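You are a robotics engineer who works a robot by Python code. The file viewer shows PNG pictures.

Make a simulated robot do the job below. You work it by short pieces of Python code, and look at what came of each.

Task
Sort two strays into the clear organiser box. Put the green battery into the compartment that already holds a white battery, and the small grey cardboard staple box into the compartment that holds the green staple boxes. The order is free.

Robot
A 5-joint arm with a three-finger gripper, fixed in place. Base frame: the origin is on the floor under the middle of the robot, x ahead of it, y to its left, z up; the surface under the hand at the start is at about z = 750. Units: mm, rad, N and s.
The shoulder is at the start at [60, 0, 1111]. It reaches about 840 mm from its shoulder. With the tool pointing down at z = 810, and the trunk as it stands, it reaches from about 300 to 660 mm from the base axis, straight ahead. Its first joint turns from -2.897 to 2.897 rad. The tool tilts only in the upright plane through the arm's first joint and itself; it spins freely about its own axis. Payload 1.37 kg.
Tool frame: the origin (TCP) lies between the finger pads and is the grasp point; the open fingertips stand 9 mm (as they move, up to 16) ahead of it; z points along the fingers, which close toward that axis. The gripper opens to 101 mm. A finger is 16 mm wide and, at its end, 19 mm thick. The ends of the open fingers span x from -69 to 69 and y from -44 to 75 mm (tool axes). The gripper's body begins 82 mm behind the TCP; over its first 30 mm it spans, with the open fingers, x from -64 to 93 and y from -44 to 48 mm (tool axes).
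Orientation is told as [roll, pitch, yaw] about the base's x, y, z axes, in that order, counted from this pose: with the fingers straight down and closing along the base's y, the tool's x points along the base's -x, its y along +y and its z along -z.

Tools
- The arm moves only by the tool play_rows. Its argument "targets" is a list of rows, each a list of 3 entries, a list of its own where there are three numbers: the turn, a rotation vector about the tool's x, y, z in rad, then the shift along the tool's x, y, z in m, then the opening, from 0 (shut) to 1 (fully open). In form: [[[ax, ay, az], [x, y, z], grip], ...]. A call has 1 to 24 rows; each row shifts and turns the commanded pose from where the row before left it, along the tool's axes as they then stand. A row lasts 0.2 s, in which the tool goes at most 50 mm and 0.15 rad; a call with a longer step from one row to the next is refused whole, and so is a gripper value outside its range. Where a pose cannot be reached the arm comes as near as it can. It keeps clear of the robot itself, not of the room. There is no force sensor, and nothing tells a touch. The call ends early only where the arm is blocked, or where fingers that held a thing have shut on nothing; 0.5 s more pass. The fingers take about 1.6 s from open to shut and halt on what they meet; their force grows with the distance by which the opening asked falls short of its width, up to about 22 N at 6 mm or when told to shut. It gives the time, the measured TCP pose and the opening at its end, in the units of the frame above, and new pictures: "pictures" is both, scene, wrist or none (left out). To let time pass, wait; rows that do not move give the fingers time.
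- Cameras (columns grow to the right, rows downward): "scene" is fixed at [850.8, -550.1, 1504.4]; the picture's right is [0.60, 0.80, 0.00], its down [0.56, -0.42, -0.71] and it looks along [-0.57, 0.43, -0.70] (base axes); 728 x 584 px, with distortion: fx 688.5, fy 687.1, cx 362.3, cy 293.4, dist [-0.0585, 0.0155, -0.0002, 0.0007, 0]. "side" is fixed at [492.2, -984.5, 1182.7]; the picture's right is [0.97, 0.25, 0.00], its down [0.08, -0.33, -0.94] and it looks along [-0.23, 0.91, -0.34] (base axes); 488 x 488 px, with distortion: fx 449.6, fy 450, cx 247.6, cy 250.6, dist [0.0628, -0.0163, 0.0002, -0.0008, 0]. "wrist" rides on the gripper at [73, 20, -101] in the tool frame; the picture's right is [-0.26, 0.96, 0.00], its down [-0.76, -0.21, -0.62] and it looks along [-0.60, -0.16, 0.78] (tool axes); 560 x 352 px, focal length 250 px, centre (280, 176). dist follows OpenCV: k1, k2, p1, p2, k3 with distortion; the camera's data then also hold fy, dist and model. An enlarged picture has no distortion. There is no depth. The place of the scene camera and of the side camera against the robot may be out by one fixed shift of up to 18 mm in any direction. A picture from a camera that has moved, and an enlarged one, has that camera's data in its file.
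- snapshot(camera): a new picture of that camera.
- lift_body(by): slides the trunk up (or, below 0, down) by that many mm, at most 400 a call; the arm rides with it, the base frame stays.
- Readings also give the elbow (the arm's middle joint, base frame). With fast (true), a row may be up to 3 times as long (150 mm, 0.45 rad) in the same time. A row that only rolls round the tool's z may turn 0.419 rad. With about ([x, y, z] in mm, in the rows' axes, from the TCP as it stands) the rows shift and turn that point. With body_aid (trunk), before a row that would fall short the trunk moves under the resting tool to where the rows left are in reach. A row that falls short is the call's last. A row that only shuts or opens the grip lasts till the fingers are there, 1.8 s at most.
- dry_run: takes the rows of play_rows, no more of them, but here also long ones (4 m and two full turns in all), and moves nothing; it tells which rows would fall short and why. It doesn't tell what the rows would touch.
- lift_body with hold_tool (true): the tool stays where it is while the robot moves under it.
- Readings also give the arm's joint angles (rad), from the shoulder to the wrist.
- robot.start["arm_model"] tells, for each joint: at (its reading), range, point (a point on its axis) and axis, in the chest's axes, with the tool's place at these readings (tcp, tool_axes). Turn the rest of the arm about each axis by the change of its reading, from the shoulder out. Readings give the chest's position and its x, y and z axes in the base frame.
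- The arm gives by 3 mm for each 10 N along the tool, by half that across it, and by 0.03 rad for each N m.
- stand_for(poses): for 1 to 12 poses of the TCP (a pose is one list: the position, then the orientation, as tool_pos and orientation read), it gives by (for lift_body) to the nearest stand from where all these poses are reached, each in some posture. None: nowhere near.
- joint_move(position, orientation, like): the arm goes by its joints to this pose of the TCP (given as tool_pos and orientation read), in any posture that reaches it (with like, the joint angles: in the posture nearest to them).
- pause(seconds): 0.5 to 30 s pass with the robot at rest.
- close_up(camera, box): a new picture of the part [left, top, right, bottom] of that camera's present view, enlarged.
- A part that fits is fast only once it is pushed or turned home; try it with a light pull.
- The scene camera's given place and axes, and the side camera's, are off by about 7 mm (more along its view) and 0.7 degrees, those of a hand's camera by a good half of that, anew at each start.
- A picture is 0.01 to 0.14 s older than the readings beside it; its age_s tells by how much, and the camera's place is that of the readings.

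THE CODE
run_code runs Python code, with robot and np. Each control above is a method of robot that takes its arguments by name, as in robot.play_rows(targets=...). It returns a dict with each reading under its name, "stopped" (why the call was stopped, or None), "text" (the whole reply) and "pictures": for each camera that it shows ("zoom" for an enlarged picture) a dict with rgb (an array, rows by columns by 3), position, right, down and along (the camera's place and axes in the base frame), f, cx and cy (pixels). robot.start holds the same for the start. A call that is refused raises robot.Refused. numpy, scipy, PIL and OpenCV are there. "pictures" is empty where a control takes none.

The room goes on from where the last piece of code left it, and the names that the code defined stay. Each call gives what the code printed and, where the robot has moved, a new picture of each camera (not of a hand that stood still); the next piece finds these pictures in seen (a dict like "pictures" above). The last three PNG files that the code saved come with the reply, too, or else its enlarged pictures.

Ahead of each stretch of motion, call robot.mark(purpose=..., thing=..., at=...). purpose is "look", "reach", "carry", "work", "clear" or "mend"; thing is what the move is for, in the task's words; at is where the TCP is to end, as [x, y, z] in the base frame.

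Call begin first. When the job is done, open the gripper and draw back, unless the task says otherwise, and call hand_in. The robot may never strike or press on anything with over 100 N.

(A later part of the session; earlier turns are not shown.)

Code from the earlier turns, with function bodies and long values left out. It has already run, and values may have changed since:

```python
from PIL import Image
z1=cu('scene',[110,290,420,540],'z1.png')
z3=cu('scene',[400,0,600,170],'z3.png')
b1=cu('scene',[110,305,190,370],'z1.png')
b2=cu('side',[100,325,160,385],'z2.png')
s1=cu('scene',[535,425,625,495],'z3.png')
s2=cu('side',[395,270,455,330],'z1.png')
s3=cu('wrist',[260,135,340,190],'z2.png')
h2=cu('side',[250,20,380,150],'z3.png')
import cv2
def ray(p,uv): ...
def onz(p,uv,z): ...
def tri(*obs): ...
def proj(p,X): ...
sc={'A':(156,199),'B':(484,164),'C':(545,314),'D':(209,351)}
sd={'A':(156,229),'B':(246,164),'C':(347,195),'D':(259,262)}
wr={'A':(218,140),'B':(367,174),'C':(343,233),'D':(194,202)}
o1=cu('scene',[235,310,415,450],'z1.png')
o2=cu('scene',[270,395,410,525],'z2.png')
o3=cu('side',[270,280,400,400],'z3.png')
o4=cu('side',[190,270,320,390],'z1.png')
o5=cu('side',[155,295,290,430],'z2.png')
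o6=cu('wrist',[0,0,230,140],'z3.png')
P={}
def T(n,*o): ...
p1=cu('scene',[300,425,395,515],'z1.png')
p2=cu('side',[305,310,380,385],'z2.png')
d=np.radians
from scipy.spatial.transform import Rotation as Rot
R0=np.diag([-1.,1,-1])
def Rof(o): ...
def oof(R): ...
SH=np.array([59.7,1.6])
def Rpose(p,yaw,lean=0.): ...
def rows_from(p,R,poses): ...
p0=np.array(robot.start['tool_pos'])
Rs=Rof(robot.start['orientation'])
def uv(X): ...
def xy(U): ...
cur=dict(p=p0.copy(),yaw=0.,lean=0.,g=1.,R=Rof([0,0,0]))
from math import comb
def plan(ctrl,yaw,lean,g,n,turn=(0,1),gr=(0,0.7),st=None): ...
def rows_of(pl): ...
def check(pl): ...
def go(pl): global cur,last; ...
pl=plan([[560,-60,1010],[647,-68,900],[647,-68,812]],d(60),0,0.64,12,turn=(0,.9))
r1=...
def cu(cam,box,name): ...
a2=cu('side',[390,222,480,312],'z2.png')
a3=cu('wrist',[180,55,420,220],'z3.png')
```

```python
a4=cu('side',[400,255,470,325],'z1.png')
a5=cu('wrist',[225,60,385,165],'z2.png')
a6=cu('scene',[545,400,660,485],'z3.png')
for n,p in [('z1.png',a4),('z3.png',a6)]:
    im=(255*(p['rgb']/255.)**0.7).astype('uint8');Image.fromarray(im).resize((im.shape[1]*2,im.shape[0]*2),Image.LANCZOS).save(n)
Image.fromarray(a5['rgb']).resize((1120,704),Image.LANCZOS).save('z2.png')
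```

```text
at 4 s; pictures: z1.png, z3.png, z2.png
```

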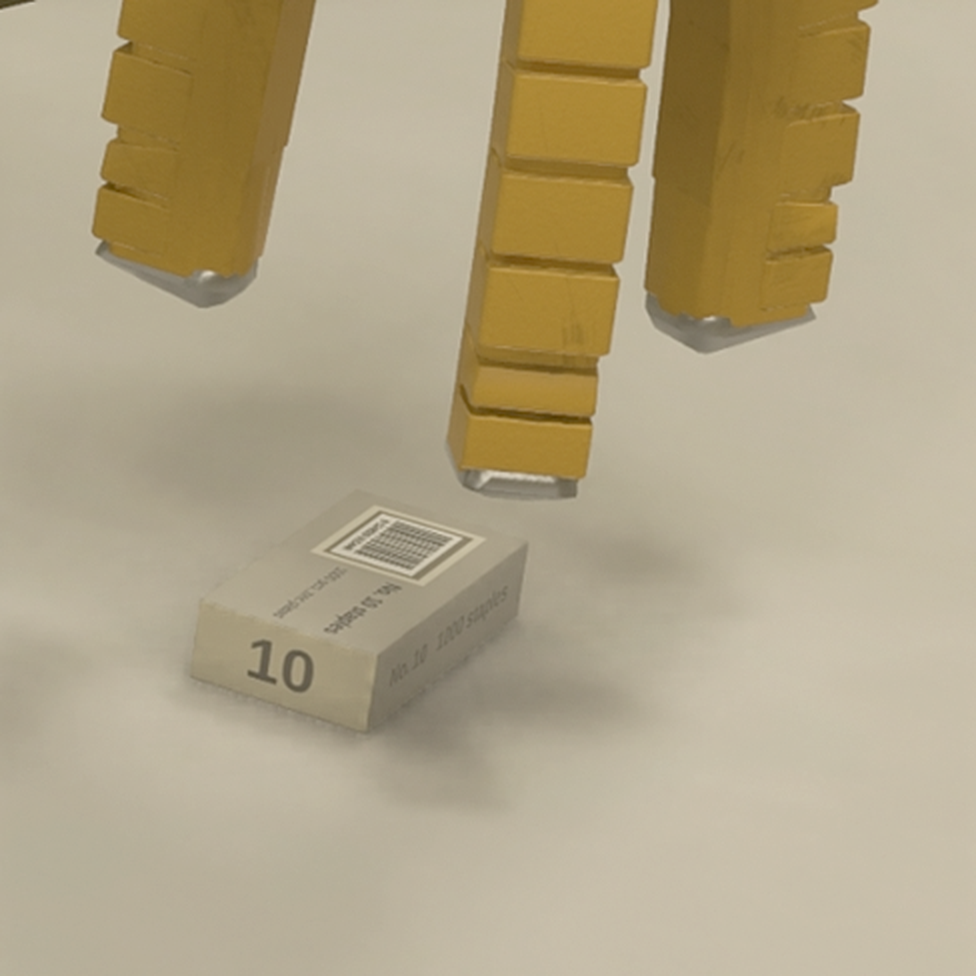

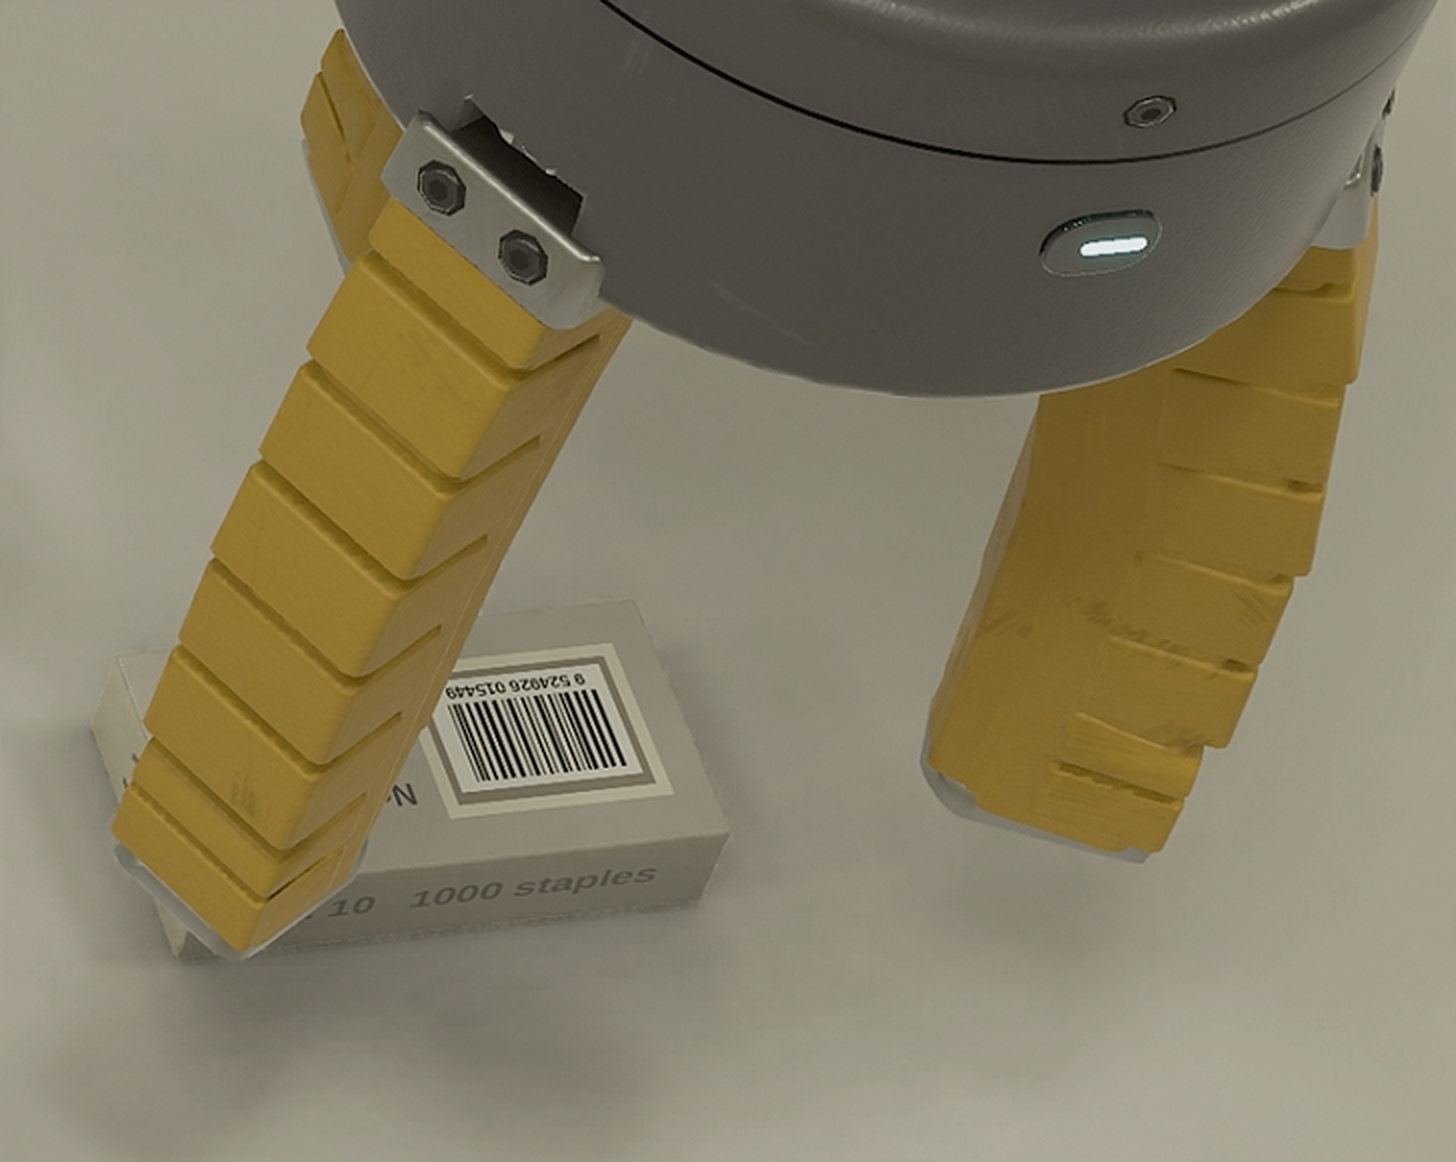

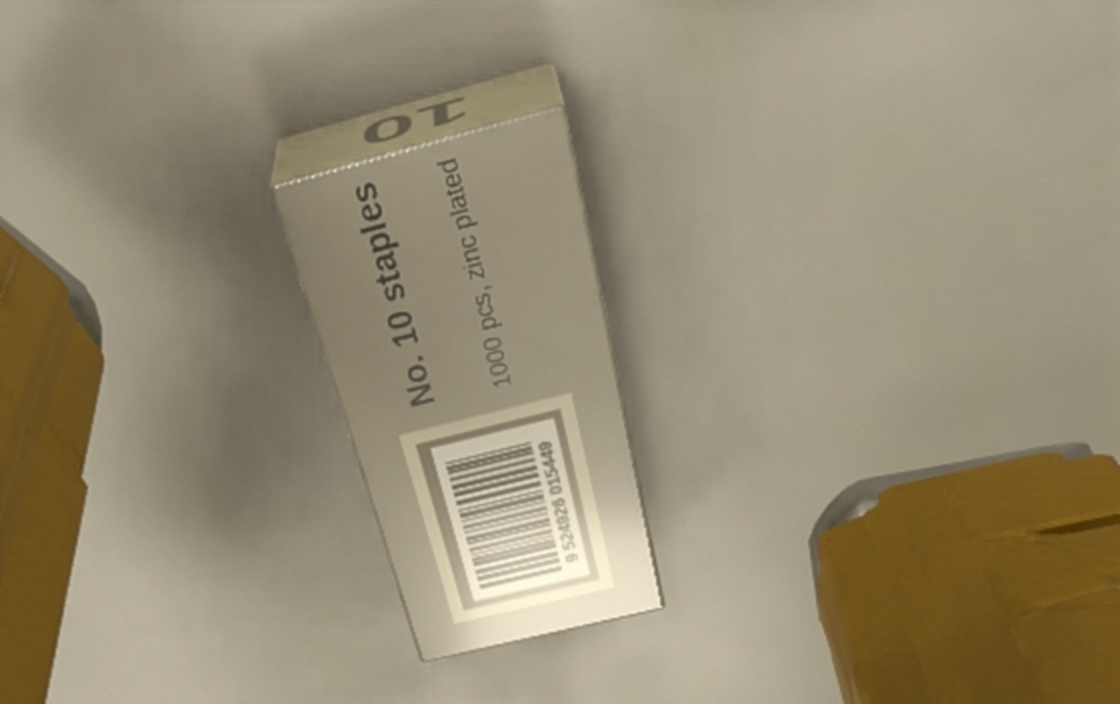

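```python
from scipy.optimize import least_squares
H0=(p0,Rs);H1=(np.array(r1['tool_pos']),Rof(r1['orientation']))
h=lambda u,v:(u/2,v/2)
OBS=[] # (cam, pic, uv, pointspec, handpose of pic)
def S(n,cam,p,uv,H=None): OBS.append((cam,p,uv,('s',n),H))
def Hd(n,th,sg,cam,p,uv,H): OBS.append((cam,p,uv,('h',n,th,sg),H))
for k in sc:
    S(k,0,s1,sc[k]);S(k,1,s2,sd[k]);S(k,2,s3,wr[k],H0)
for k,q in dict(A=(565,105),B=(663,606),C=(422,660),D=(273,186),Ab=(554,65),Db=(279,140)).items(): S(k,2,a5,h(*q),H1)
S('Ab',1,a4,h(190,677));S('Db',1,a4,h(367,732));S('Ab',0,s1,(138,247));S('Db',0,s1,(192,394))
for n,(pa,a),(pb,b) in [('d1b',(o1,(102,64)),(o4,(94,145))),('d2b',(o1,(385,94)),(o4,(262,100))),('lr',(o1,(611,420)),(o3,(254,112))),('ll',(z1,(127,219)),(o5,(132,197))),('white',(o1,(283,441)),(o4,(366,279))),('bat',(b1,(309,426)),(b2,(273,298)))]:
    S(n,0,pa,a);S(n,1,pb,b)
for n,a,b in [('g1a',(187,81),(48,182)),('g1b',(311,54),(79,160)),('g1c',(429,227),(276,159)),('g1d',(301,257),(250,181)),('g1d_bot',(294,309),(252,232)),('g1a_bot',(182,132),(50,231)),
  ('g2a',(156,284),(152,273)),('g2c',(381,486),(396,288)),('g3a',(438,188),(257,141)),('g3b',(504,196),(292,127))]:
    S(n,0,p1,a);S(n,1,p2,b)
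S('rivet',0,o1,(459,222));S('rivet',2,o6,(425,115),H0)
Hd('led',-90,0,0,z3,(248,92),H0);Hd('led',-90,0,1,h2,(253,137),H0);Hd('led',-90,0,0,a6,h(1114,246),H1);Hd('led',-90,0,1,a2,(413,24),H1)
Hd('scr',-30,1,0,a6,h(440,188),H1);Hd('scr',-30,-1,0,a6,h(521,258),H1);Hd('scr',-30,1,1,a2,(281,92),H1);Hd('scr',-30,-1,1,a2,(308,95),H1)
Hd('scr',210,1,0,z3,(377,185),H0);Hd('scr',210,-1,0,z3,(407,183),H0);Hd('scr',210,1,1,h2,(328,180),H0);Hd('scr',210,-1,1,h2,(338,180),H0)
Hd('tip63',-30,1,1,a4,h(465,467),H1);Hd('tip63',-30,-1,1,a4,h(587,478),H1);Hd('tip63',-30,1,0,a6,h(112,832),H1);Hd('tip63',-30,-1,0,a6,h(247,951),H1)
Hd('tip63',210,1,1,a4,h(827,302),H1);Hd('tip63',210,1,0,a6,h(1160,854),H1);Hd('tip63',90,-1,1,a4,h(93,235),H1);Hd('tip63',90,-1,2,a3,(467,155),H1);Hd('tip63',-30,1,2,a3,(70,53),H1)
def fixcam(p,c,cam,H):
    q={k:v for k,v in p.items()};t,w=c[:3],c[3:]
    if cam==2: t,w=H[1]@t,H[1]@w
    M=Rot.from_rotvec(w).as_matrix();q['position']=p['position']+t
    for k in('right','down','along'):q[k]=M@p[k]
    return q
def solve():
    global CAM,PT
    names=sorted({o[3][1] for o in OBS});x0=[0.]*18
    for n in names:
        os_=[o for o in OBS if o[3][1]==n]
        x0+=list(tri(*[(o[1],o[2]) for o in os_])[0]) if os_[0][3][0]=='s' else [45,5,-40]
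    def res(x):
        r=[]
        for cam,p,uv_,sp,H in OBS:
            v=x[18+3*names.index(sp[1]):][:3]
            if sp[0]=='h':
                th=d(sp[2]);v=H[0]+H[1]@np.array([v[0]*np.cos(th)-sp[3]*v[1]*np.sin(th),v[0]*np.sin(th)+sp[3]*v[1]*np.cos(th),v[2]])
            q=fixcam(p,x[6*cam:6*cam+6],cam,H)
            r+=list((proj(q,v)-uv_)/p['f']*((v-q['position'])@q['along'])/(0.7 if(sp[0]=='h' or cam==2) else 0.35))
        for cam in range(3):
            r+=list(x[6*cam:6*cam+3]/(3 if cam==2 else 10))+list(x[6*cam+3:6*cam+6]/d(.3 if cam==2 else .5))
        return np.array(r)
    s=least_squares(res,x0,x_scale='jac');x=s.x
    CAM=x[:18].reshape(3,6);PT={n:x[18+3*i:21+3*i] for i,n in enumerate(names)}
    print('rms',np.sqrt(np.mean(s.fun**2)));print(CAM[:,:3],np.degrees(CAM[:,3:]))
    for o,e in zip(OBS,s.fun[:2*len(OBS)].reshape(-1,2)):
        if np.linalg.norm(e)>2:print('big',o[0],o[3],e)
solve()
for n,v in PT.items():print(n,v,uv(v))
F=lambda p,cam,H=None:fixcam(p,CAM[cam],cam,H)
c=sum(PT[k] for k in 'ABCD')/4;print('centre',c,'in tool',H1[1].T@(c-H1[0]));e=PT['B']-PT['A']+PT['C']-PT['D'];print(np.degrees(np.arctan2(e[1],e[0])),np.linalg.norm(e)/2,np.linalg.norm(PT['A']-PT['D']))
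# finger profile of F1 (plane tool x=0 / 8)
def onplane(p,uv_,H,n,off):
    o,dd=ray(p,uv_);o=H[1].T@(o-H[0]);dd=H[1].T@dd;n=np.array(n,float);return o+dd*(off-o@n)/(dd@n)
for q,off in [((205,306),4),((257,268),-6),((235,277),6),((96,252),7),((288,146),-6),((104,118),8),((119,36),8)]:print(q,onplane(F(a4,1),h(*q),H1,[1,0,0],off))
```

```text
rms 0.4634513197682218
[[-10.29   7.12  -4.26]
 [ -3.64   4.66  -4.69]
 [  2.37  -0.38  -0.8 ]] [[-0.55 -0.35  0.12]
 [-0.21  0.06 -0.17]
 [ 0.04 -0.05 -0.07]]
A [613.44 -80.81 766.68] [376.63 490.91 766.68]
Ab [613.57 -81.4  754.36] [376.3  491.42 754.36]
B [639.87 -35.24 766.94] [427.54 477.38 766.94]
C [662.86 -48.44 766.69] [434.46 502.96 766.69]
D [636.4  -94.59 766.86] [383.12 516.89 766.86]
Db [636.52 -94.84 754.99] [383.02 517.15 754.99]
bat [ 157.6  -419.66  760.66] [-185.31  408.19  760.66]
d1b [ 249.51 -278.16  806.77] [-20.26 373.12 806.77]
d2b [ 317.9  -209.36  806.82] [ 76.75 372.83 806.82]
g1a [ 430.89 -305.3   776.94] [ 88.81 520.57 776.94]
g1a_bot [ 432.48 -308.36  764.22] [ 87.77 523.85 764.22]
g1b [ 436.58 -280.21  769.99] [110.57 506.84 769.99]
g1c [ 487.71 -289.22  782.79] [140.35 549.38 782.79]
g1d [ 481.94 -314.11  789.79] [118.68 562.89 789.79]
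g1d_bot [ 483.53 -317.31  777.11] [117.54 566.28 777.11]
g2a [ 460.42 -332.92  771.05] [ 90.16 560.98 771.05]
g2c [ 519.17 -323.46  770.37] [138.39 595.83 770.37]
g3a [ 482.57 -283.33  783.99] [140.88 541.57 783.99]
g3b [ 491.32 -274.54  784.32] [153.29 541.54 784.32]
led [   44.26 46631.82  -114.05] [ 33004.98 -32942.38   -114.05]
ll [ 263.37 -432.44  807.27] [-119.55  492.01  807.27]
lr [ 466.33 -230.1   806.64] [167.04 492.45 806.64]
rivet [ 355.79 -207.12  775.03] [105.13 398.04 775.03]
scr [ 45.46   4.34 -94.48] [ 35.22  29.08 -94.48]
tip63 [54.47  7.95  3.61] [44.14 32.89  3.61]
white [ 387.77 -299.5   764.65] [ 62.42 485.97 764.65]
centre [638.14 -64.77 766.79] in tool [ 1.15  9.62 46.91]
60.03457658962691 52.93306229477116 26.777609041247892
(205, 306) [ 4.   37.79 11.42]
(257, 268) [-6.   34.85  7.45]
(235, 277) [ 6.   33.09  4.72]
(96, 252) [ 7.   54.14  6.55]
(288, 146) [ -6.    32.76 -12.83]
(104, 118) [  8.    55.12 -15.14]
(119, 36) [  8.    54.44 -28.42]
at 4 s; pictures: none, as the robot has not moved
```

```python
tgt=cur['p']+cur['R']@np.array([1.15,-0.8,44.6])
pl=plan([tgt],d(60),0,0.58,4)
if check(pl):
    robot.mark(purpose='reach',thing='small grey cardboard staple box',at=tgt.tolist())
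    r2=go(pl)
    c1=cu('side',[390,250,475,335],'z1.png');c2=cu('wrist',[180,85,420,250],'z2.png')
```

```text
max step 0.014038276683089108 0.0
every row is in reach
t: 4.7
tool_pos: [647.7, -70.5, 768.2]
orientation: [0.004, 0.001, 1.047]
grip_width: 57.4
joint angles: [0.12, 1.55, 0.0, 0.456, 0.0, 1.141, -1.168]
elbow: [396.0, -41.0, 1083.0]
joints allow a turn about the tool's z of: [4.189, -1.745]
trunk travel left (down, up): [-510.0, 80.0]
chest position: [-0.4, 0.6, 1111.2]
chest axes: [[1.0, 0.0, -0.0006], [0.0, 1.0, -0.0005], [0.0006, 0.0005, 1.0]] 
stopped None cmd [647.12 -69.4  767.4 ] [0.   0.   1.05]
at 5 s; pictures: scene, wrist, side, z1.png, z2.png
```

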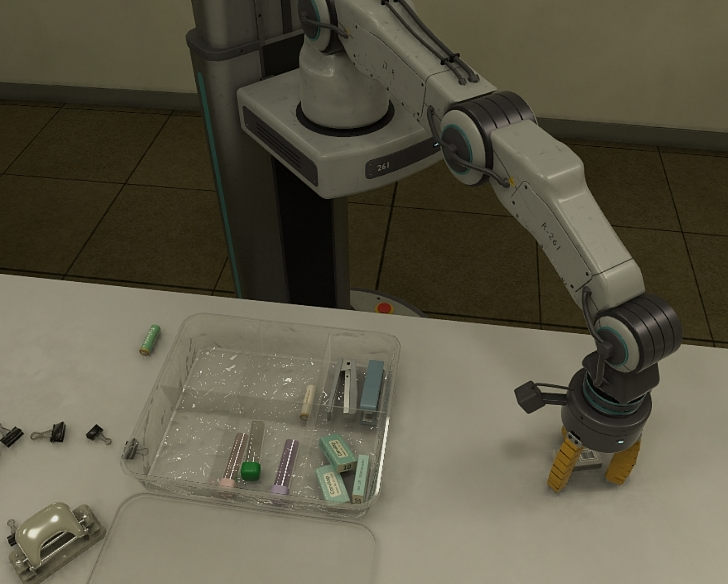

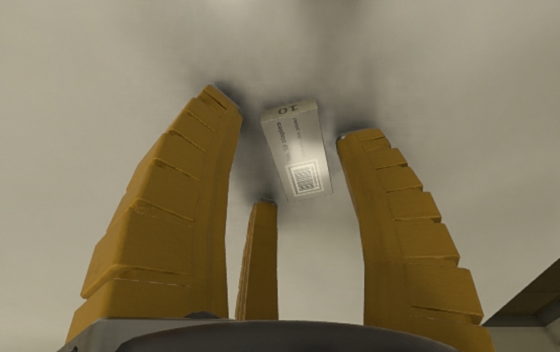

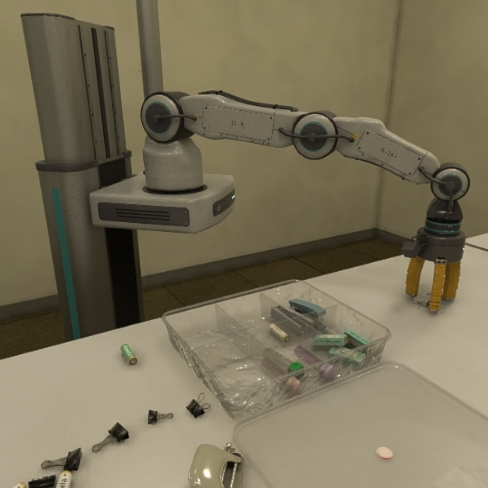

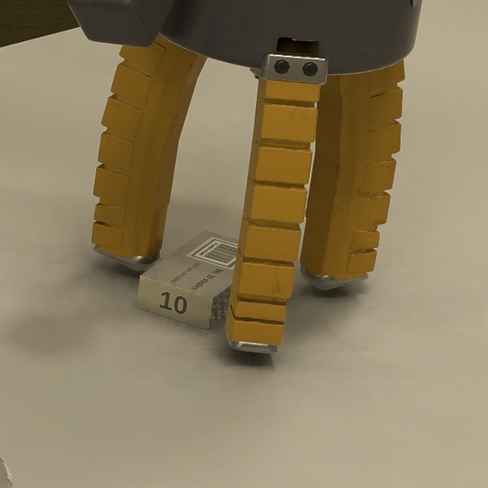

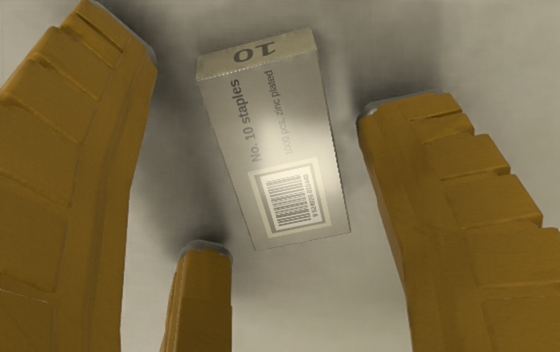

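```python
H2=(np.array(r2['tool_pos']),Rof(r2['orientation']))
for k,q in dict(A=(317,50),B=(351,233),C=(255,251),D=(195,81),Ab=(311,27),Db=(198,57)).items(): S(k,2,c2,q,H2)
Hd('scr',-30,1,1,c1,(282,67),H2);Hd('scr',-30,-1,1,c1,(311,69),H2)
solve()
c=sum(PT[k] for k in 'ABCD')/4;ct=H2[1].T@(c-H2[0]);print(c,ct)
def grip(g,n=1):
    return go([dict(cur,g=g)]*n)
if abs(ct[0])<1.5:
    r3=grip(0.34)
    c1=cu('side',[390,250,475,335],'z1.png');c2=cu('wrist',[180,85,420,250],'z2.png');c3=cu('scene',[530,410,650,505],'z3.png')
```

```text
rms 0.48812967198078505
[[-9.81  7.93 -4.02]
 [-3.07  3.96 -4.92]
 [ 2.58  0.11 -0.62]] [[-0.64 -0.36  0.18]
 [-0.25  0.07 -0.14]
 [ 0.16 -0.01 -0.13]]
[638.15 -64.99 765.68] [ 0.   11.01  2.57]
t: 5.8
tool_pos: [648.0, -70.7, 768.5]
orientation: [0.006, 0.001, 1.047]
grip_width: 35.2
joint angles: [0.12, 1.557, 0.0, 0.438, 0.0, 1.152, -1.168]
elbow: [395.5, -40.9, 1078.8]
joints allow a turn about the tool's z of: [4.189, -1.745]
trunk travel left (down, up): [-510.0, 80.0]
chest position: [-0.6, 0.6, 1111.2]
chest axes: [[1.0, 0.0, -0.0005], [0.0, 1.0, -0.0005], [0.0005, 0.0005, 1.0]] 
stopped None cmd [647.12 -69.4  767.4 ] [0.   0.   1.05]
at 6 s; pictures: scene, wrist, side, z1.png, z2.png, z3.png
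```

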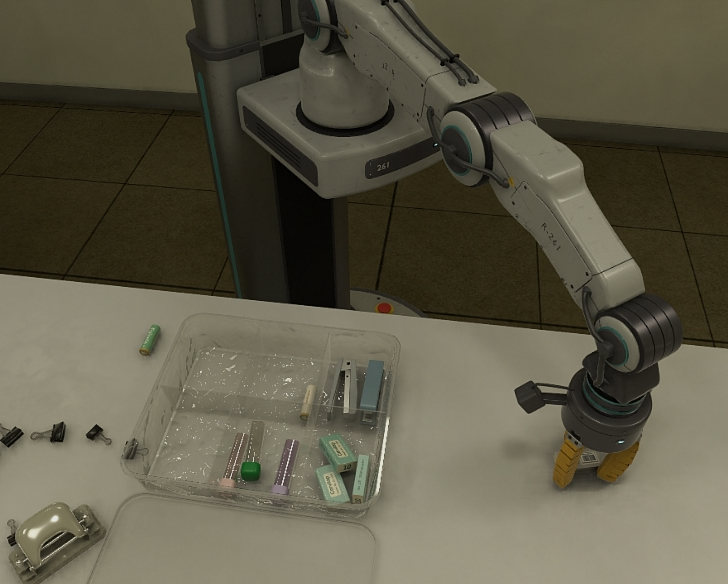

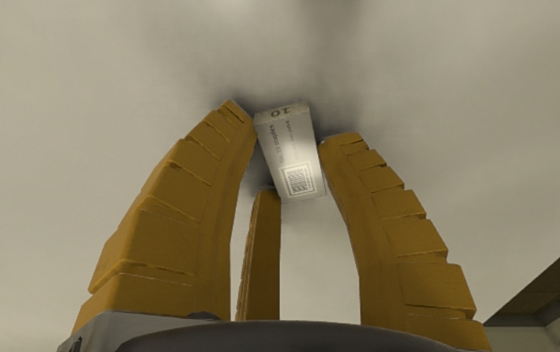

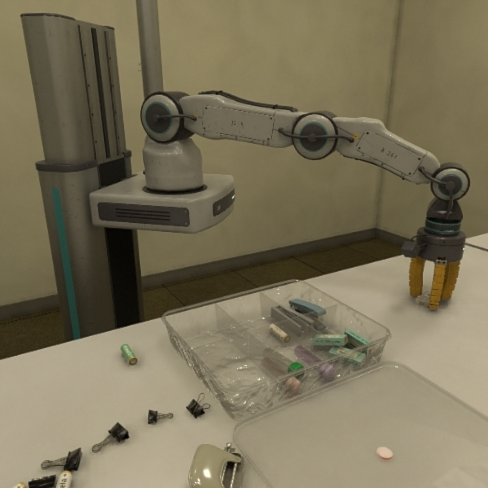

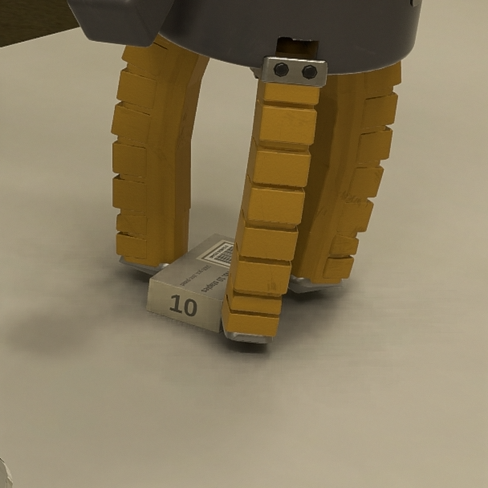

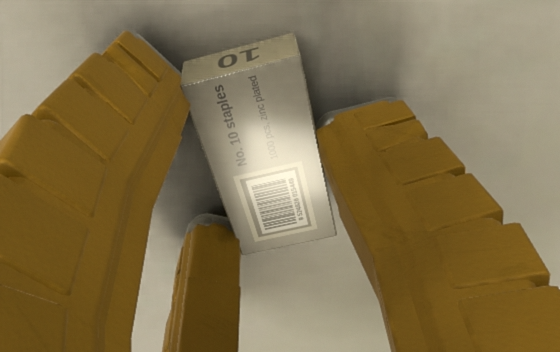

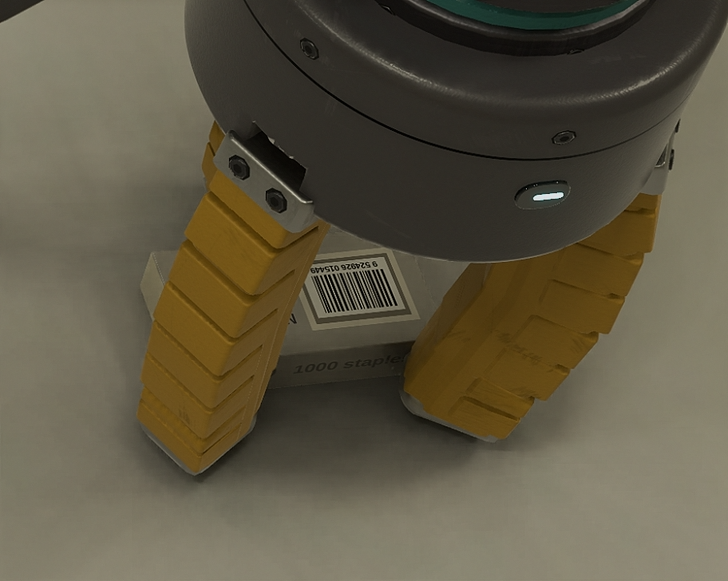

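```python
H3=(np.array(r3['tool_pos']),Rof(r3['orientation']))
BL,BW,BH=52.9,26.8,12.7
BX={'A':(BL/2,BW/2,-BH/2),'B':(-BL/2,BW/2,-BH/2),'C':(-BL/2,-BW/2,-BH/2),'D':(BL/2,-BW/2,-BH/2)}
for k in 'ABCD': BX[k+'b']=(BX[k][0],BX[k][1],BH/2)
def fitbox(obs,H):
    def res(x):
        r=[]
        for p,k,q in obs:
            v=H[0]+H[1]@(x[:3]+Rot.from_rotvec(x[3:]).apply(BX[k]))
            r+=list((proj(p,v)-q)/p['f']*((v-p['position'])@p['along']))
        return r
    s=least_squares(res,[0,7,8,0,0,0]);print('box in tool',s.x[:3],np.degrees(s.x[3:]),'rms',np.sqrt(np.mean(s.fun**2)));return s.x
W=F(c2,2,H3);Sd=F(c1,1)
bx=fitbox([(W,k,q) for k,q in dict(A=(299,54),B=(335,235),C=(241,253),D=(181,86),Ab=(294,32),Db=(183,61)).items()]+[(Sd,'A',(150,279)),(Sd,'Ab',(147,309)),(Sd,'Db',(219,332)),(F(c3,0),'A',(152,252))],H3)
for q,off in [((117,259),7),((116,236),8),((112,202),8),((112,166),8),((111,131),8),((118,97),8),((123,66),8),((152,275),4),((173,263),6),((176,150),6)]:print(q,onplane(Sd,q,H3,[1,0,0],off))
for q in [(402,100),(426,135),(465,168),(502,212),(545,265),(318,130)]:print('w',q,onplane(W,q,H3,[1,0,0],8))
for n,v in PT.items():print(n,uv(v))
print('rim')
for n,pic,q in [('right outer',o1,(641,420)),('right outer',o2,(604,20)),('right outer',o2,(549,350)),('right inner',o2,(584,20)),('right inner',o2,(532,345)),('front inner',o2,(0,434)),('front inner',o2,(400,481))]:
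    print(n,uv(onz(F(pic,0),q,810)),uv(onz(F(pic,0),q,815)))
for q in [(130,27),(300,127),(438,205)]:print('side right rim outer',uv(onz(F(o3,1),q,810)),uv(onz(F(o3,1),q,815)))
for pic,q in [(o1,(317,384)),(o2,(246,39)),(o2,(175,440))]:print('div',uv(onz(F(pic,0),q,806)))
```

```text
box in tool [0.53 6.67 8.78] [1.77 1.48 0.88] rms 0.35609996276467865
(117, 259) [ 7.   41.9   8.68]
(116, 236) [ 8.   43.04 -0.61]
(112, 202) [  8.    46.26 -13.25]
(112, 166) [  8.    48.1  -27.05]
(111, 131) [  8.    50.23 -40.26]
(118, 97) [  8.    49.37 -53.85]
(123, 66) [  8.    49.1  -65.97]
(152, 275) [ 4.   29.43 11.95]
(173, 263) [ 6.   21.69  3.75]
(176, 150) [  6.    26.56 -39.35]
w (402, 100) [ 8.   40.43  6.75]
w (426, 135) [ 8.   41.66 -8.66]
w (465, 168) [  8.    45.25 -21.54]
w (502, 212) [  8.    46.97 -34.61]
w (545, 265) [  8.    48.41 -47.01]
w (318, 130) [ 8.   20.61  2.23]
A [376.43 491.12 765.6 ]
Ab [376.16 491.52 753.19]
B [427.39 477.53 765.8 ]
C [434.34 503.1  765.54]
D [383.   517.04 765.77]
Db [382.93 517.25 753.81]
bat [-185.99  408.89  760.01]
d1b [-20.82 373.56 805.95]
d2b [ 76.26 373.18 805.93]
g1a [ 88.43 520.96 776.04]
g1a_bot [ 87.38 524.26 763.32]
g1b [110.2  507.21 769.07]
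g1c [140.06 549.71 781.85]
g1d [118.38 563.25 788.87]
g1d_bot [117.23 566.65 776.19]
g2a [ 89.81 561.39 770.15]
g2c [138.13 596.2  769.43]
g3a [140.59 541.9  783.05]
g3b [153.   541.87 783.37]
led [ 167133.22 -167070.53    -113.27]
ll [-120.1   492.57  806.57]
lr [166.74 492.72 805.69]
rivet [104.59 398.41 774.12]
scr [ 35.23  29.04 -93.76]
tip63 [44.23 33.    4.7 ]
white [ 61.98 486.39 763.77]
rim
right outer [175.99 494.55 810.  ] [176.24 498.05 815.  ]
right outer [174.76 475.71 810.  ] [175.02 479.34 815.  ]
right outer [172.26 579.68 810.  ] [172.54 582.57 815.  ]
right inner [169.25 476.48 810.  ] [169.56 480.11 815.  ]
right inner [167.8  578.88 810.  ] [168.11 581.77 815.  ]
front inner [ 39.71 622.07 810.  ] [ 40.96 624.65 815.  ]
front inner [140.4  620.57 810.  ] [140.92 623.16 815.  ]
side right rim outer [171.12 389.69 810.  ] [164.07 398.52 815.  ]
side right rim outer [168.9  521.68 810.  ] [161.88 528.71 815.  ]
side right rim outer [169.47 605.77 810.  ] [162.44 611.66 815.  ]
div [ 76.51 492.4  806.  ]
div [ 76.56 493.12 806.  ]
div [ 82.51 615.46 806.  ]
at 6 s; pictures: none, as the robot has not moved
```

```python
def fingers(extra):
    pts=[]
    for th in d([90,-30,210]):
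        n=np.array([np.cos(th),np.sin(th),0]);t=np.array([-n[1],n[0],0])
        for r,z in [(41.5,10),(30,14),(22,10),(42.5,-1),(44,-7),(45.5,-13),(46.5,-20),(47.5,-27),(49.5,-40)]:
            for s in(-8,0,8): pts.append(n*(r+extra*(80+z)/85)+t*s+[0,0,z])
    return np.array(pts)
ga,gb,gc,gd=[PT[k] for k in('g1a','g1b','g1c','g1d')]
es=(gd-ga+gc-gb);es/=np.linalg.norm(es);et=(gb-ga+gc-gd);et/=np.linalg.norm(et);gn=np.cross(es,et);gn*=np.sign(gn[2]);g0=(ga+gb+gc+gd)/4
gx,gy=np.meshgrid(np.linspace(-BL/2,BL/2,30),np.linspace(-BW/2,BW/2,16))
def evalp(u,v,yaw,lean,bx):
    Rb=Rot.from_rotvec(bx[3:])
    bot=bx[:3]+Rb.apply(np.c_[gx.ravel(),gy.ravel(),np.full(gx.size,BH/2)]);cor=bx[:3]+Rb.apply(list(BX.values()))
    p=xy([u,v,800.]);R=Rpose(p,d(yaw),d(lean))
    B=bot@R.T+p-g0;m=(abs(B@es)<26.5)&(abs(B@et)<13.4);gap=(B@gn)[m]/gn[2]
    p[2]-=gap.min()
    A=uv((np.r_[fingers(3.5),cor]@R.T+p).T).T;A=A[A[:,2]<808]
    m3=(A[:,0]>138)&(A[:,0]<156)&(A[:,1]>539)
    return dict(z=p[2],cl=np.array([A[:,0].min()-77.5,(167.5-(806-A[:,2])*.1-A[:,0]).min(),A[:,1].min()-493.7]),g3=(A[m3,2].min()-783.4) if m3.any() else 99,com=uv(p+R@bx[:3]),top=(cor@R.T+p)[:,2].max(),drop=gap.mean()-gap.min())
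for yaw,u,v in [(75,115.5,537),(75,115.5,540),(65,118,540),(85,118,535),(135,126,540)]:
    for lean in (0,12,18):
        e=evalp(u,v,yaw,lean,bx);print(yaw,u,v,lean,{k:np.round(x,1) for k,x in e.items()})
```

```text
75 115.5 537 0 {'z': np.float64(798.6), 'cl': array([ 4.5,  5. , -1.4]), 'g3': np.float64(1.2), 'com': array([111.7, 531.5, 789.9]), 'top': np.float64(797.3), 'drop': np.float64(6.1)}
75 115.5 537 12 {'z': np.float64(796.9), 'cl': array([ 4.7,  4.6, -6.2]), 'g3': np.float64(0.8), 'com': array([112. , 533.4, 787. ]), 'top': np.float64(798.8), 'drop': np.float64(2.3)}
75 115.5 537 18 {'z': np.float64(797.8), 'cl': array([ 4.8,  4.5, -6.9]), 'g3': np.float64(2.6), 'com': array([112.1, 534.5, 787.6]), 'top': np.float64(801.4), 'drop': np.float64(2.4)}
75 115.5 540 0 {'z': np.float64(799.3), 'cl': array([4.5, 5. , 1.6]), 'g3': np.float64(1.9), 'com': array([111.7, 534.5, 790.5]), 'top': np.float64(798.0), 'drop': np.float64(6.0)}
75 115.5 540 12 {'z': np.float64(797.7), 'cl': array([ 4.7,  4.7, -3.2]), 'g3': np.float64(1.7), 'com': array([112. , 536.4, 787.9]), 'top': np.float64(799.7), 'drop': np.float64(2.3)}
75 115.5 540 18 {'z': np.float64(798.7), 'cl': array([ 4.8,  4.6, -3.9]), 'g3': np.float64(3.5), 'com': array([112.1, 537.5, 788.5]), 'top': np.float64(802.2), 'drop': np.float64(2.4)}
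65 118 540 0 {'z': np.float64(799.2), 'cl': array([ 4.2,  1.8, -0.6]), 'g3': np.float64(1.8), 'com': array([115.2, 533.9, 790.4]), 'top': np.float64(797.9), 'drop': np.float64(5.7)}
65 118 540 12 {'z': np.float64(797.8), 'cl': array([ 4.9,  1.6, -5.5]), 'g3': np.float64(-0.2), 'com': array([115.5, 535.9, 787.9]), 'top': np.float64(798.9), 'drop': np.float64(2.3)}
65 118 540 18 {'z': np.float64(798.9), 'cl': array([ 4.7,  1.7, -6.2]), 'g3': np.float64(1.5), 'com': array([115.7, 536.9, 788.5]), 'top': np.float64(801.1), 'drop': np.float64(2.6)}
85 118 535 0 {'z': np.float64(799.3), 'cl': array([4.2, 1.9, 0.1]), 'g3': np.int64(99), 'com': array([113.3, 530.2, 790.5]), 'top': np.float64(798.0), 'drop': np.float64(6.9)}
85 118 535 12 {'z': np.float64(796.4), 'cl': array([ 3.1,  1.5, -4.5]), 'g3': np.float64(0.8), 'com': array([113.6, 532.2, 786.7]), 'top': np.float64(799.1), 'drop': np.float64(2.3)}
85 118 535 18 {'z': np.float64(797.3), 'cl': array([ 2.2,  1.6, -5.2]), 'g3': np.float64(2.8), 'com': array([113.8, 533.2, 787.2]), 'top': np.float64(801.9), 'drop': np.float64(2.4)}
135 126 540 0 {'z': np.float64(803.5), 'cl': array([ 2.7, 10.7,  2.7]), 'g3': np.float64(6.1), 'com': array([119.3, 540.5, 794.7]), 'top': np.float64(802.2), 'drop': np.float64(8.8)}
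135 126 540 12 {'z': np.float64(799.1), 'cl': array([ 1.3,  9.2, -1.2]), 'g3': np.float64(8.0), 'com': array([119.6, 542.3, 790.4]), 'top': np.float64(803.5), 'drop': np.float64(3.1)}
135 126 540 18 {'z': np.float64(799.0), 'cl': array([-0.3,  8.7, -4.1]), 'g3': np.float64(11.2), 'com': array([119.8, 543.2, 790.5]), 'top': np.float64(806.2), 'drop': np.float64(2.3)}
at 6 s; pictures: none, as the robot has not moved
```

```python
print(evalp(116.5,544,80,12,bx))
hov=xy([116.5,544,836.])
robot.mark(purpose='carry',thing='small grey cardboard staple box',at=hov.tolist())
grip(0.26)
pl=plan([cur['p']+[-3,0,115],hov+[15,20,85],hov],d(80),d(12),0.26,13,turn=(.15,.9))
print(np.array([uv(s['p']) for s in pl]))
if last['grip_width']>30 and check(pl):
    r4=go(pl)
    c1=cu('side',[290,270,400,380],'z1.png');c2=cu('wrist',[160,50,440,250],'z2.png');c3=cu('scene',[280,380,430,520],'z3.png')
```

```text
{'z': np.float64(798.992600075491), 'cl': array([4.5 , 3.54, 4.52]), 'g3': np.float64(2.300984730598998), 'com': array([112.52, 540.77, 789.21]), 'top': np.float64(801.3340357927776), 'drop': np.float64(2.396998295312763)}
t: 6.1
tool_pos: [647.6, -71.1, 768.7]
orientation: [0.006, 0.003, 1.047]
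grip_width: 33.7
joint angles: [0.12, 1.546, 0.0, 0.463, 0.0, 1.14, -1.168]
elbow: [394.7, -42.6, 1081.3]
joints allow a turn about the tool's z of: [4.189, -1.745]
trunk travel left (down, up): [-510.0, 80.0]
chest position: [-0.6, 0.6, 1111.2]
chest axes: [[1.0, 0.0, -0.0005], [0.0, 1.0, -0.0005], [0.0005, 0.0005, 1.0]] 
stopped None cmd [647.12 -69.4  767.4 ] [0.   0.   1.05]
[[407.55 506.56 778.02]
 [401.51 506.99 797.43]
 [386.56 508.59 819.81]
 [362.6  511.45 840.61]
 [331.99 515.29 857.7 ]
 [297.22 519.77 870.41]
 [260.45 524.59 878.53]
 [223.62 529.48 881.9 ]
 [188.69 534.16 880.23]
 [157.89 538.32 873.17]
 [134.18 541.55 860.78]
 [120.69 543.41 845.77]
 [116.5  544.   836.  ]]
max step 0.03796556905597732 0.05735523782376078
every row is in reach
t: 9.6
tool_pos: [466.4, -303.5, 837.3]
orientation: [-0.184, 0.093, 1.388]
grip_width: 31.6
joint angles: [0.642, 0.956, 0.0, 1.656, 0.0, 0.323, -2.039]
elbow: [300.1, -179.1, 1278.4]
joints allow a turn about the tool's z of: [4.887, -0.873]
trunk travel left (down, up): [-510.0, 80.0]
chest position: [0.2, -0.4, 1111.1]
chest axes: [[1.0, 0.0, -0.0001], [0.0, 1.0, 0.0002], [0.0001, -0.0002, 1.0]] 
stopped None cmd [ 467.04 -302.29  836.  ] [-0.19  0.09  1.39]
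at 10 s; pictures: scene, wrist, side, z1.png, z2.png, z3.png
```

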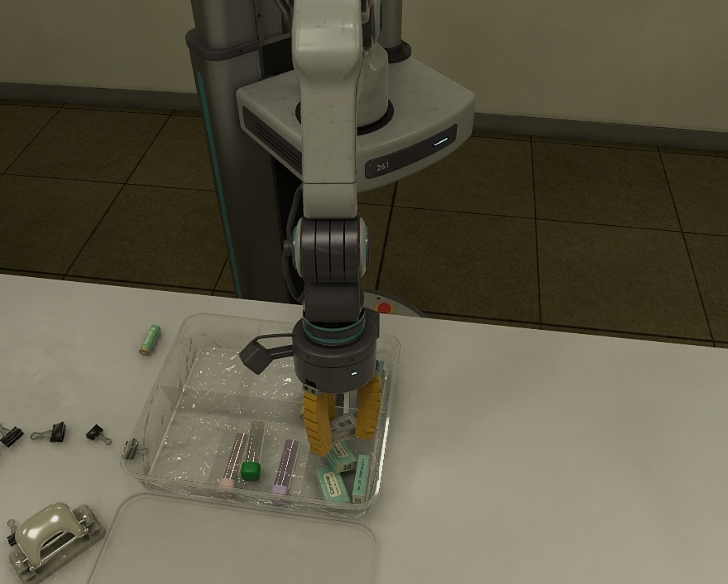

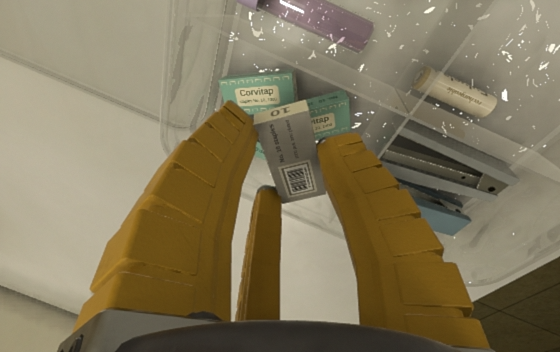

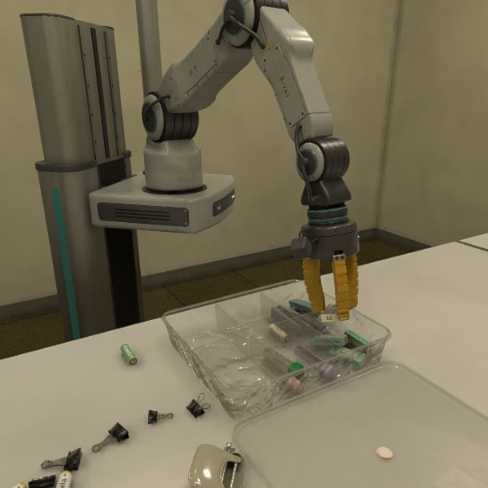

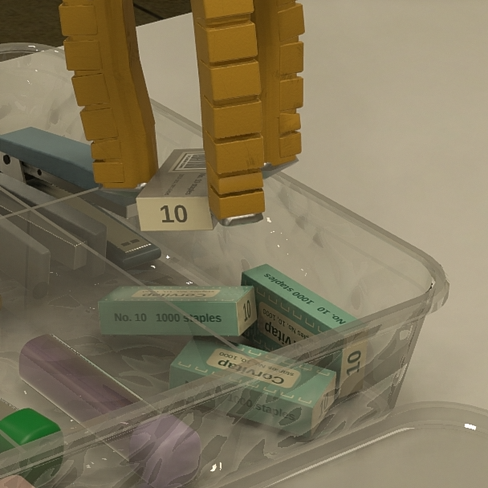

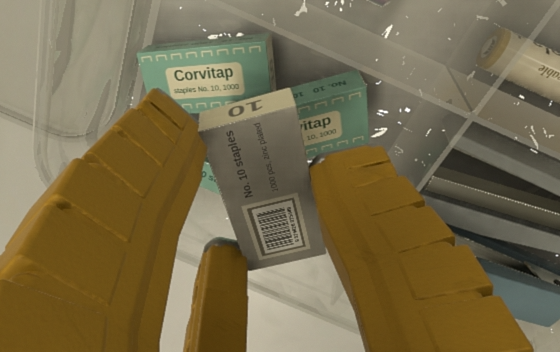

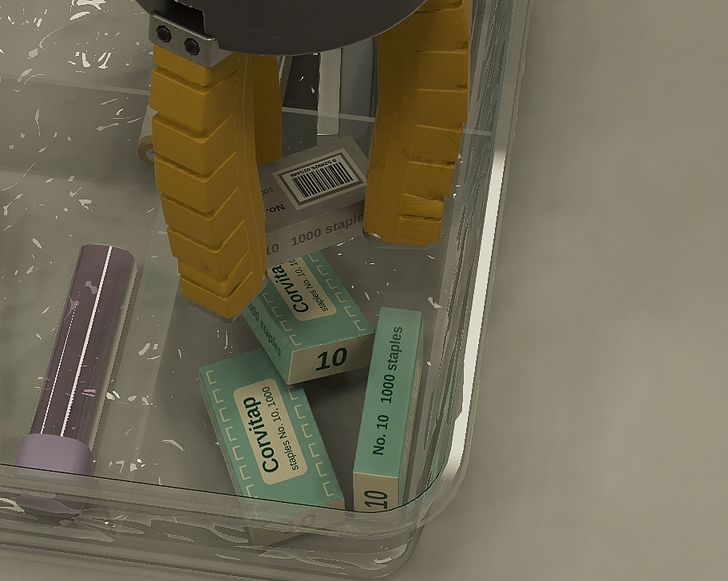

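```python
H4=(np.array(r4['tool_pos']),Rof(r4['orientation']))
S('g1a',2,c2,(368,93),H4);S('g1a_bot',2,c2,(362,72),H4);S('g2a',2,c2,(267,34),H4)
S('cross',2,c2,(470,115),H4);S('cross',0,o1,(317,384));S('cross',1,c1,(28,210))
S('hA',2,c2,(294,104),H4);S('hA',1,c1,(135,198));S('hAb',2,c2,(291,88),H4);S('hAb',1,c1,(141,231))
S('hB',2,c2,(325,254),H4);S('hB',1,c1,(173,149));S('hB',0,c3,(350,135))
Hd('scr',-30,1,0,c3,(163,34),H4);Hd('scr',-30,-1,0,c3,(192,46),H4)
solve()
for n in ['g1a','g1b','g1c','g1d','g3a','g3b','cross','lr','hA','hB','Ab','Db','bat','white']:print(n,uv(PT[n]))
W=F(c2,2,H4);Sd=F(c1,1)
bx=fitbox([(W,k,q) for k,q in dict(A=(294,104),B=(325,254),C=(247,269),D=(198,133),Ab=(291,88),Db=(200,113)).items()]+[(Sd,'A',(135,198)),(Sd,'Ab',(141,231)),(Sd,'Db',(214,229)),(Sd,'B',(173,149)),(F(c3,0),'B',(350,135))],H4)
ga,gb,gc,gd=[PT[k] for k in('g1a','g1b','g1c','g1d')];g0=(ga+gb+gc+gd)/4
print('now',uv(H4[0]))
for yaw,u,v in [(80,115.2,544.4),(80,116,542),(80,116,541)]:
    print(evalp(u,v,yaw,12,bx))
```

```text
rms 0.7103039902284819
[[-11.71   8.54  -1.82]
 [ -4.36   3.26  -6.08]
 [  2.65   0.02  -0.62]] [[-0.78 -0.52  0.14]
 [-0.21  0.05 -0.21]
 [ 0.19  0.01 -0.17]]
big 2 ('s', 'g1a') [-0.92 -2.16]
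big 2 ('s', 'g2a') [-0.63  3.76]
big 2 ('s', 'cross') [2.47 2.8 ]
g1a [ 88.13 520.72 775.23]
g1b [109.68 507.42 768.48]
g1c [139.55 549.85 781.21]
g1d [117.82 563.36 788.25]
g3a [140.08 542.04 782.42]
g3b [152.51 542.   782.74]
cross [ 75.25 491.89 804.26]
lr [166.32 492.83 805.07]
hA [ 81.78 545.17 832.3 ]
hB [127.14 513.85 826.41]
Ab [376.15 491.71 752.46]
Db [382.92 517.47 753.09]
bat [-186.47  409.32  759.64]
white [ 61.44 486.64 763.22]
box in tool [-0.23  5.64 10.21] [ 2.54 -0.13  0.54] rms 0.4184030858676022
now [115.19 544.4  837.3 ]
{'z': np.float64(799.9003309198297), 'cl': array([3.21, 4.94, 4.91]), 'g3': np.float64(-0.010408033459839316), 'com': array([112.47, 541.86, 788.85]), 'top': np.float64(800.4534153163349), 'drop': np.float64(2.5742229265509655)}
{'z': np.float64(799.294169264662), 'cl': array([4.  , 4.07, 2.52]), 'g3': np.float64(2.599679995699262), 'com': array([113.27, 539.46, 788.24]), 'top': np.float64(799.8378346651475), 'drop': np.float64(2.577044905598238)}
{'z': np.float64(798.9273594929807), 'cl': array([4.  , 4.04, 1.52]), 'g3': np.float64(2.2348679510282636), 'com': array([113.27, 538.46, 787.87]), 'top': np.float64(799.4698259473365), 'drop': np.float64(2.523364359377175)}
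at 10 s; pictures: none, as the robot has not moved
```

```python
OBS[:]=[o for o in OBS if not(o[3][1]=='cross' or (o[3][1]=='g2a' and o[0]==2))]
solve()
w=cu('wrist',[150,0,550,250],'z1.png');W=F(w,2,H4)
im=cv2.resize(w['rgb'],None,fx=2.5,fy=2.5,interpolation=cv2.INTER_CUBIC)
def dot(X,col=(255,0,0)): cv2.circle(im,tuple(int(a) for a in proj(W,X)*2.5),3,col,-1)
for n in ['g1a','g1a_bot','g1b','g2a','white','rivet','d2b','lr']:dot(PT[n])
for v in range(373,615,15):dot(xy([76,v,805.3]),(0,0,255))
for u in range(-20,168,15):dot(xy([u,492.8,805.3]),(0,0,255))
Image.fromarray(im).save('z1.png')
for n in ['g1a','g1b','g1c','g1d','g3a','g3b','d2b','lr','hA','hB','Ab','Db','bat','white']:print(n,uv(PT[n]))
```

```text
rms 0.5620092034579203
[[-12.18   7.13  -4.44]
 [ -4.91   4.34  -5.84]
 [  2.73   0.14   0.73]] [[-0.67 -0.47  0.01]
 [-0.3   0.06 -0.25]
 [ 0.2   0.01 -0.19]]
big 2 ('s', 'hB') [1.79 1.62]
g1a [ 88.3  520.37 774.43]
g1b [109.97 506.87 767.52]
g1c [139.71 549.45 780.36]
g1d [117.98 562.94 787.43]
g3a [140.25 541.63 781.56]
g3b [152.67 541.62 781.87]
d2b [ 76.37 372.67 804.22]
lr [166.54 492.45 804.12]
hA [ 81.32 545.45 832.05]
hB [127.27 513.61 825.55]
Ab [376.17 491.56 751.34]
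Db [382.9  517.33 751.99]
bat [-185.93  407.81  758.32]
white [ 61.8  485.95 762.21]
at 10 s; pictures: z1.png
```

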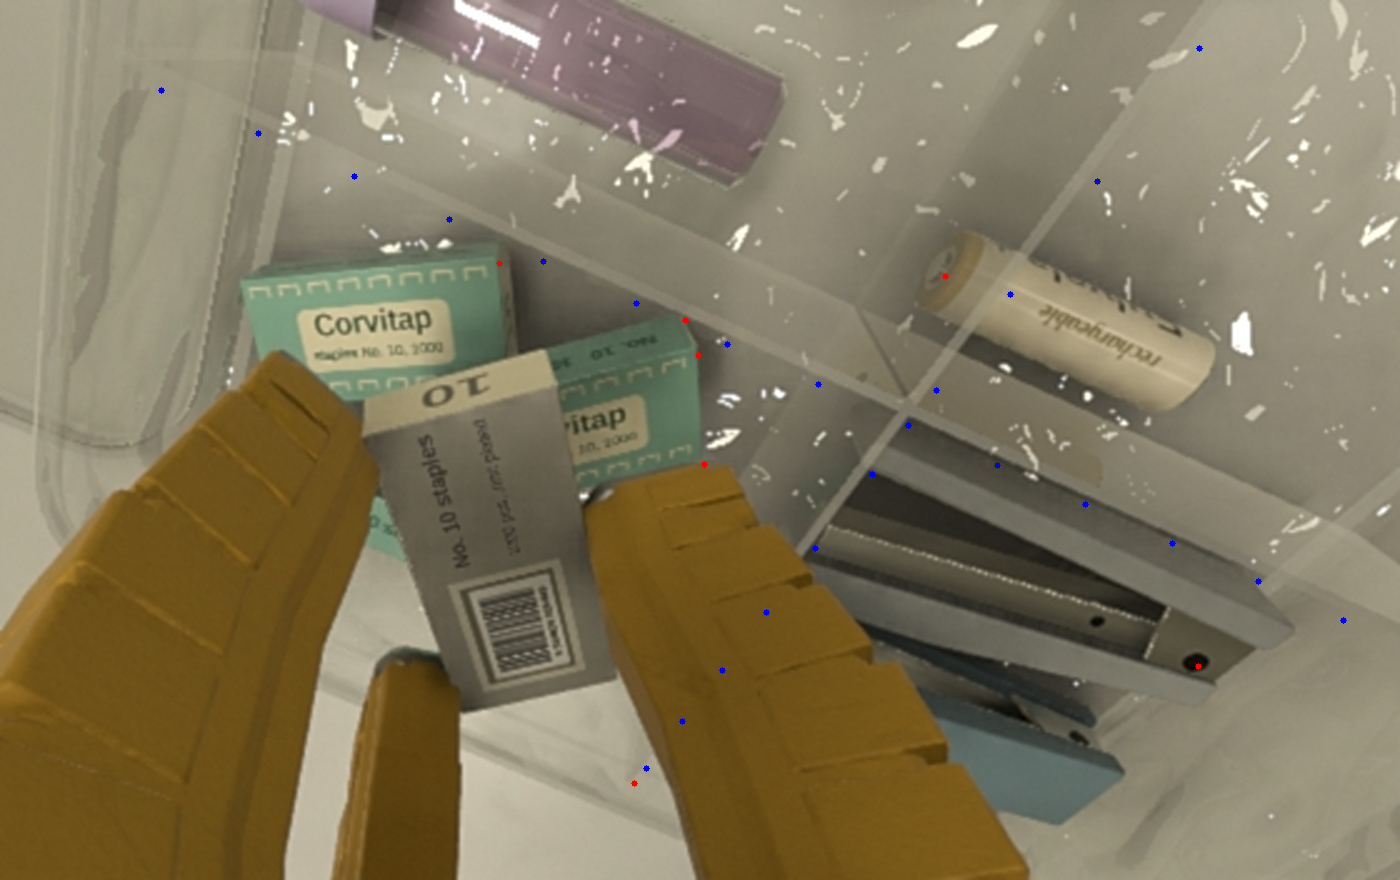

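```python
tgt=cur['p']+xy([0.2,-1.2,-37.5])
pl=plan([tgt],d(80),d(12),0.26,5)
if check(pl):
    robot.mark(purpose='carry',thing='small grey cardboard staple box',at=tgt.tolist())
    r5=go(pl);print(uv(r5['tool_pos']))
    c1=cu('side',[295,290,390,385],'z1.png');c2=cu('wrist',[160,20,480,240],'z2.png');c3=cu('scene',[285,405,415,515],'z3.png')
```

```text
max step 0.01000584602641038 4.0754167694166255e-05
every row is in reach
t: 10.9
tool_pos: [464.9, -302.7, 798.1]
orientation: [-0.19, 0.094, 1.386]
grip_width: 31.6
joint angles: [0.641, 1.044, 0.0, 1.646, 0.0, 0.237, -2.037]
elbow: [304.7, -185.0, 1250.4]
joints allow a turn about the tool's z of: [4.887, -0.873]
trunk travel left (down, up): [-510.0, 80.0]
chest position: [0.2, -0.4, 1111.1]
chest axes: [[1.0, 0.0, -0.0001], [0.0, 1.0, 0.0002], [0.0001, -0.0002, 1.0]] 
stopped None cmd [ 466.34 -301.3   798.5 ] [-0.19  0.09  1.39]
[114.69 542.78 798.1 ]
at 11 s; pictures: scene, wrist, side, z1.png, z2.png, z3.png
```

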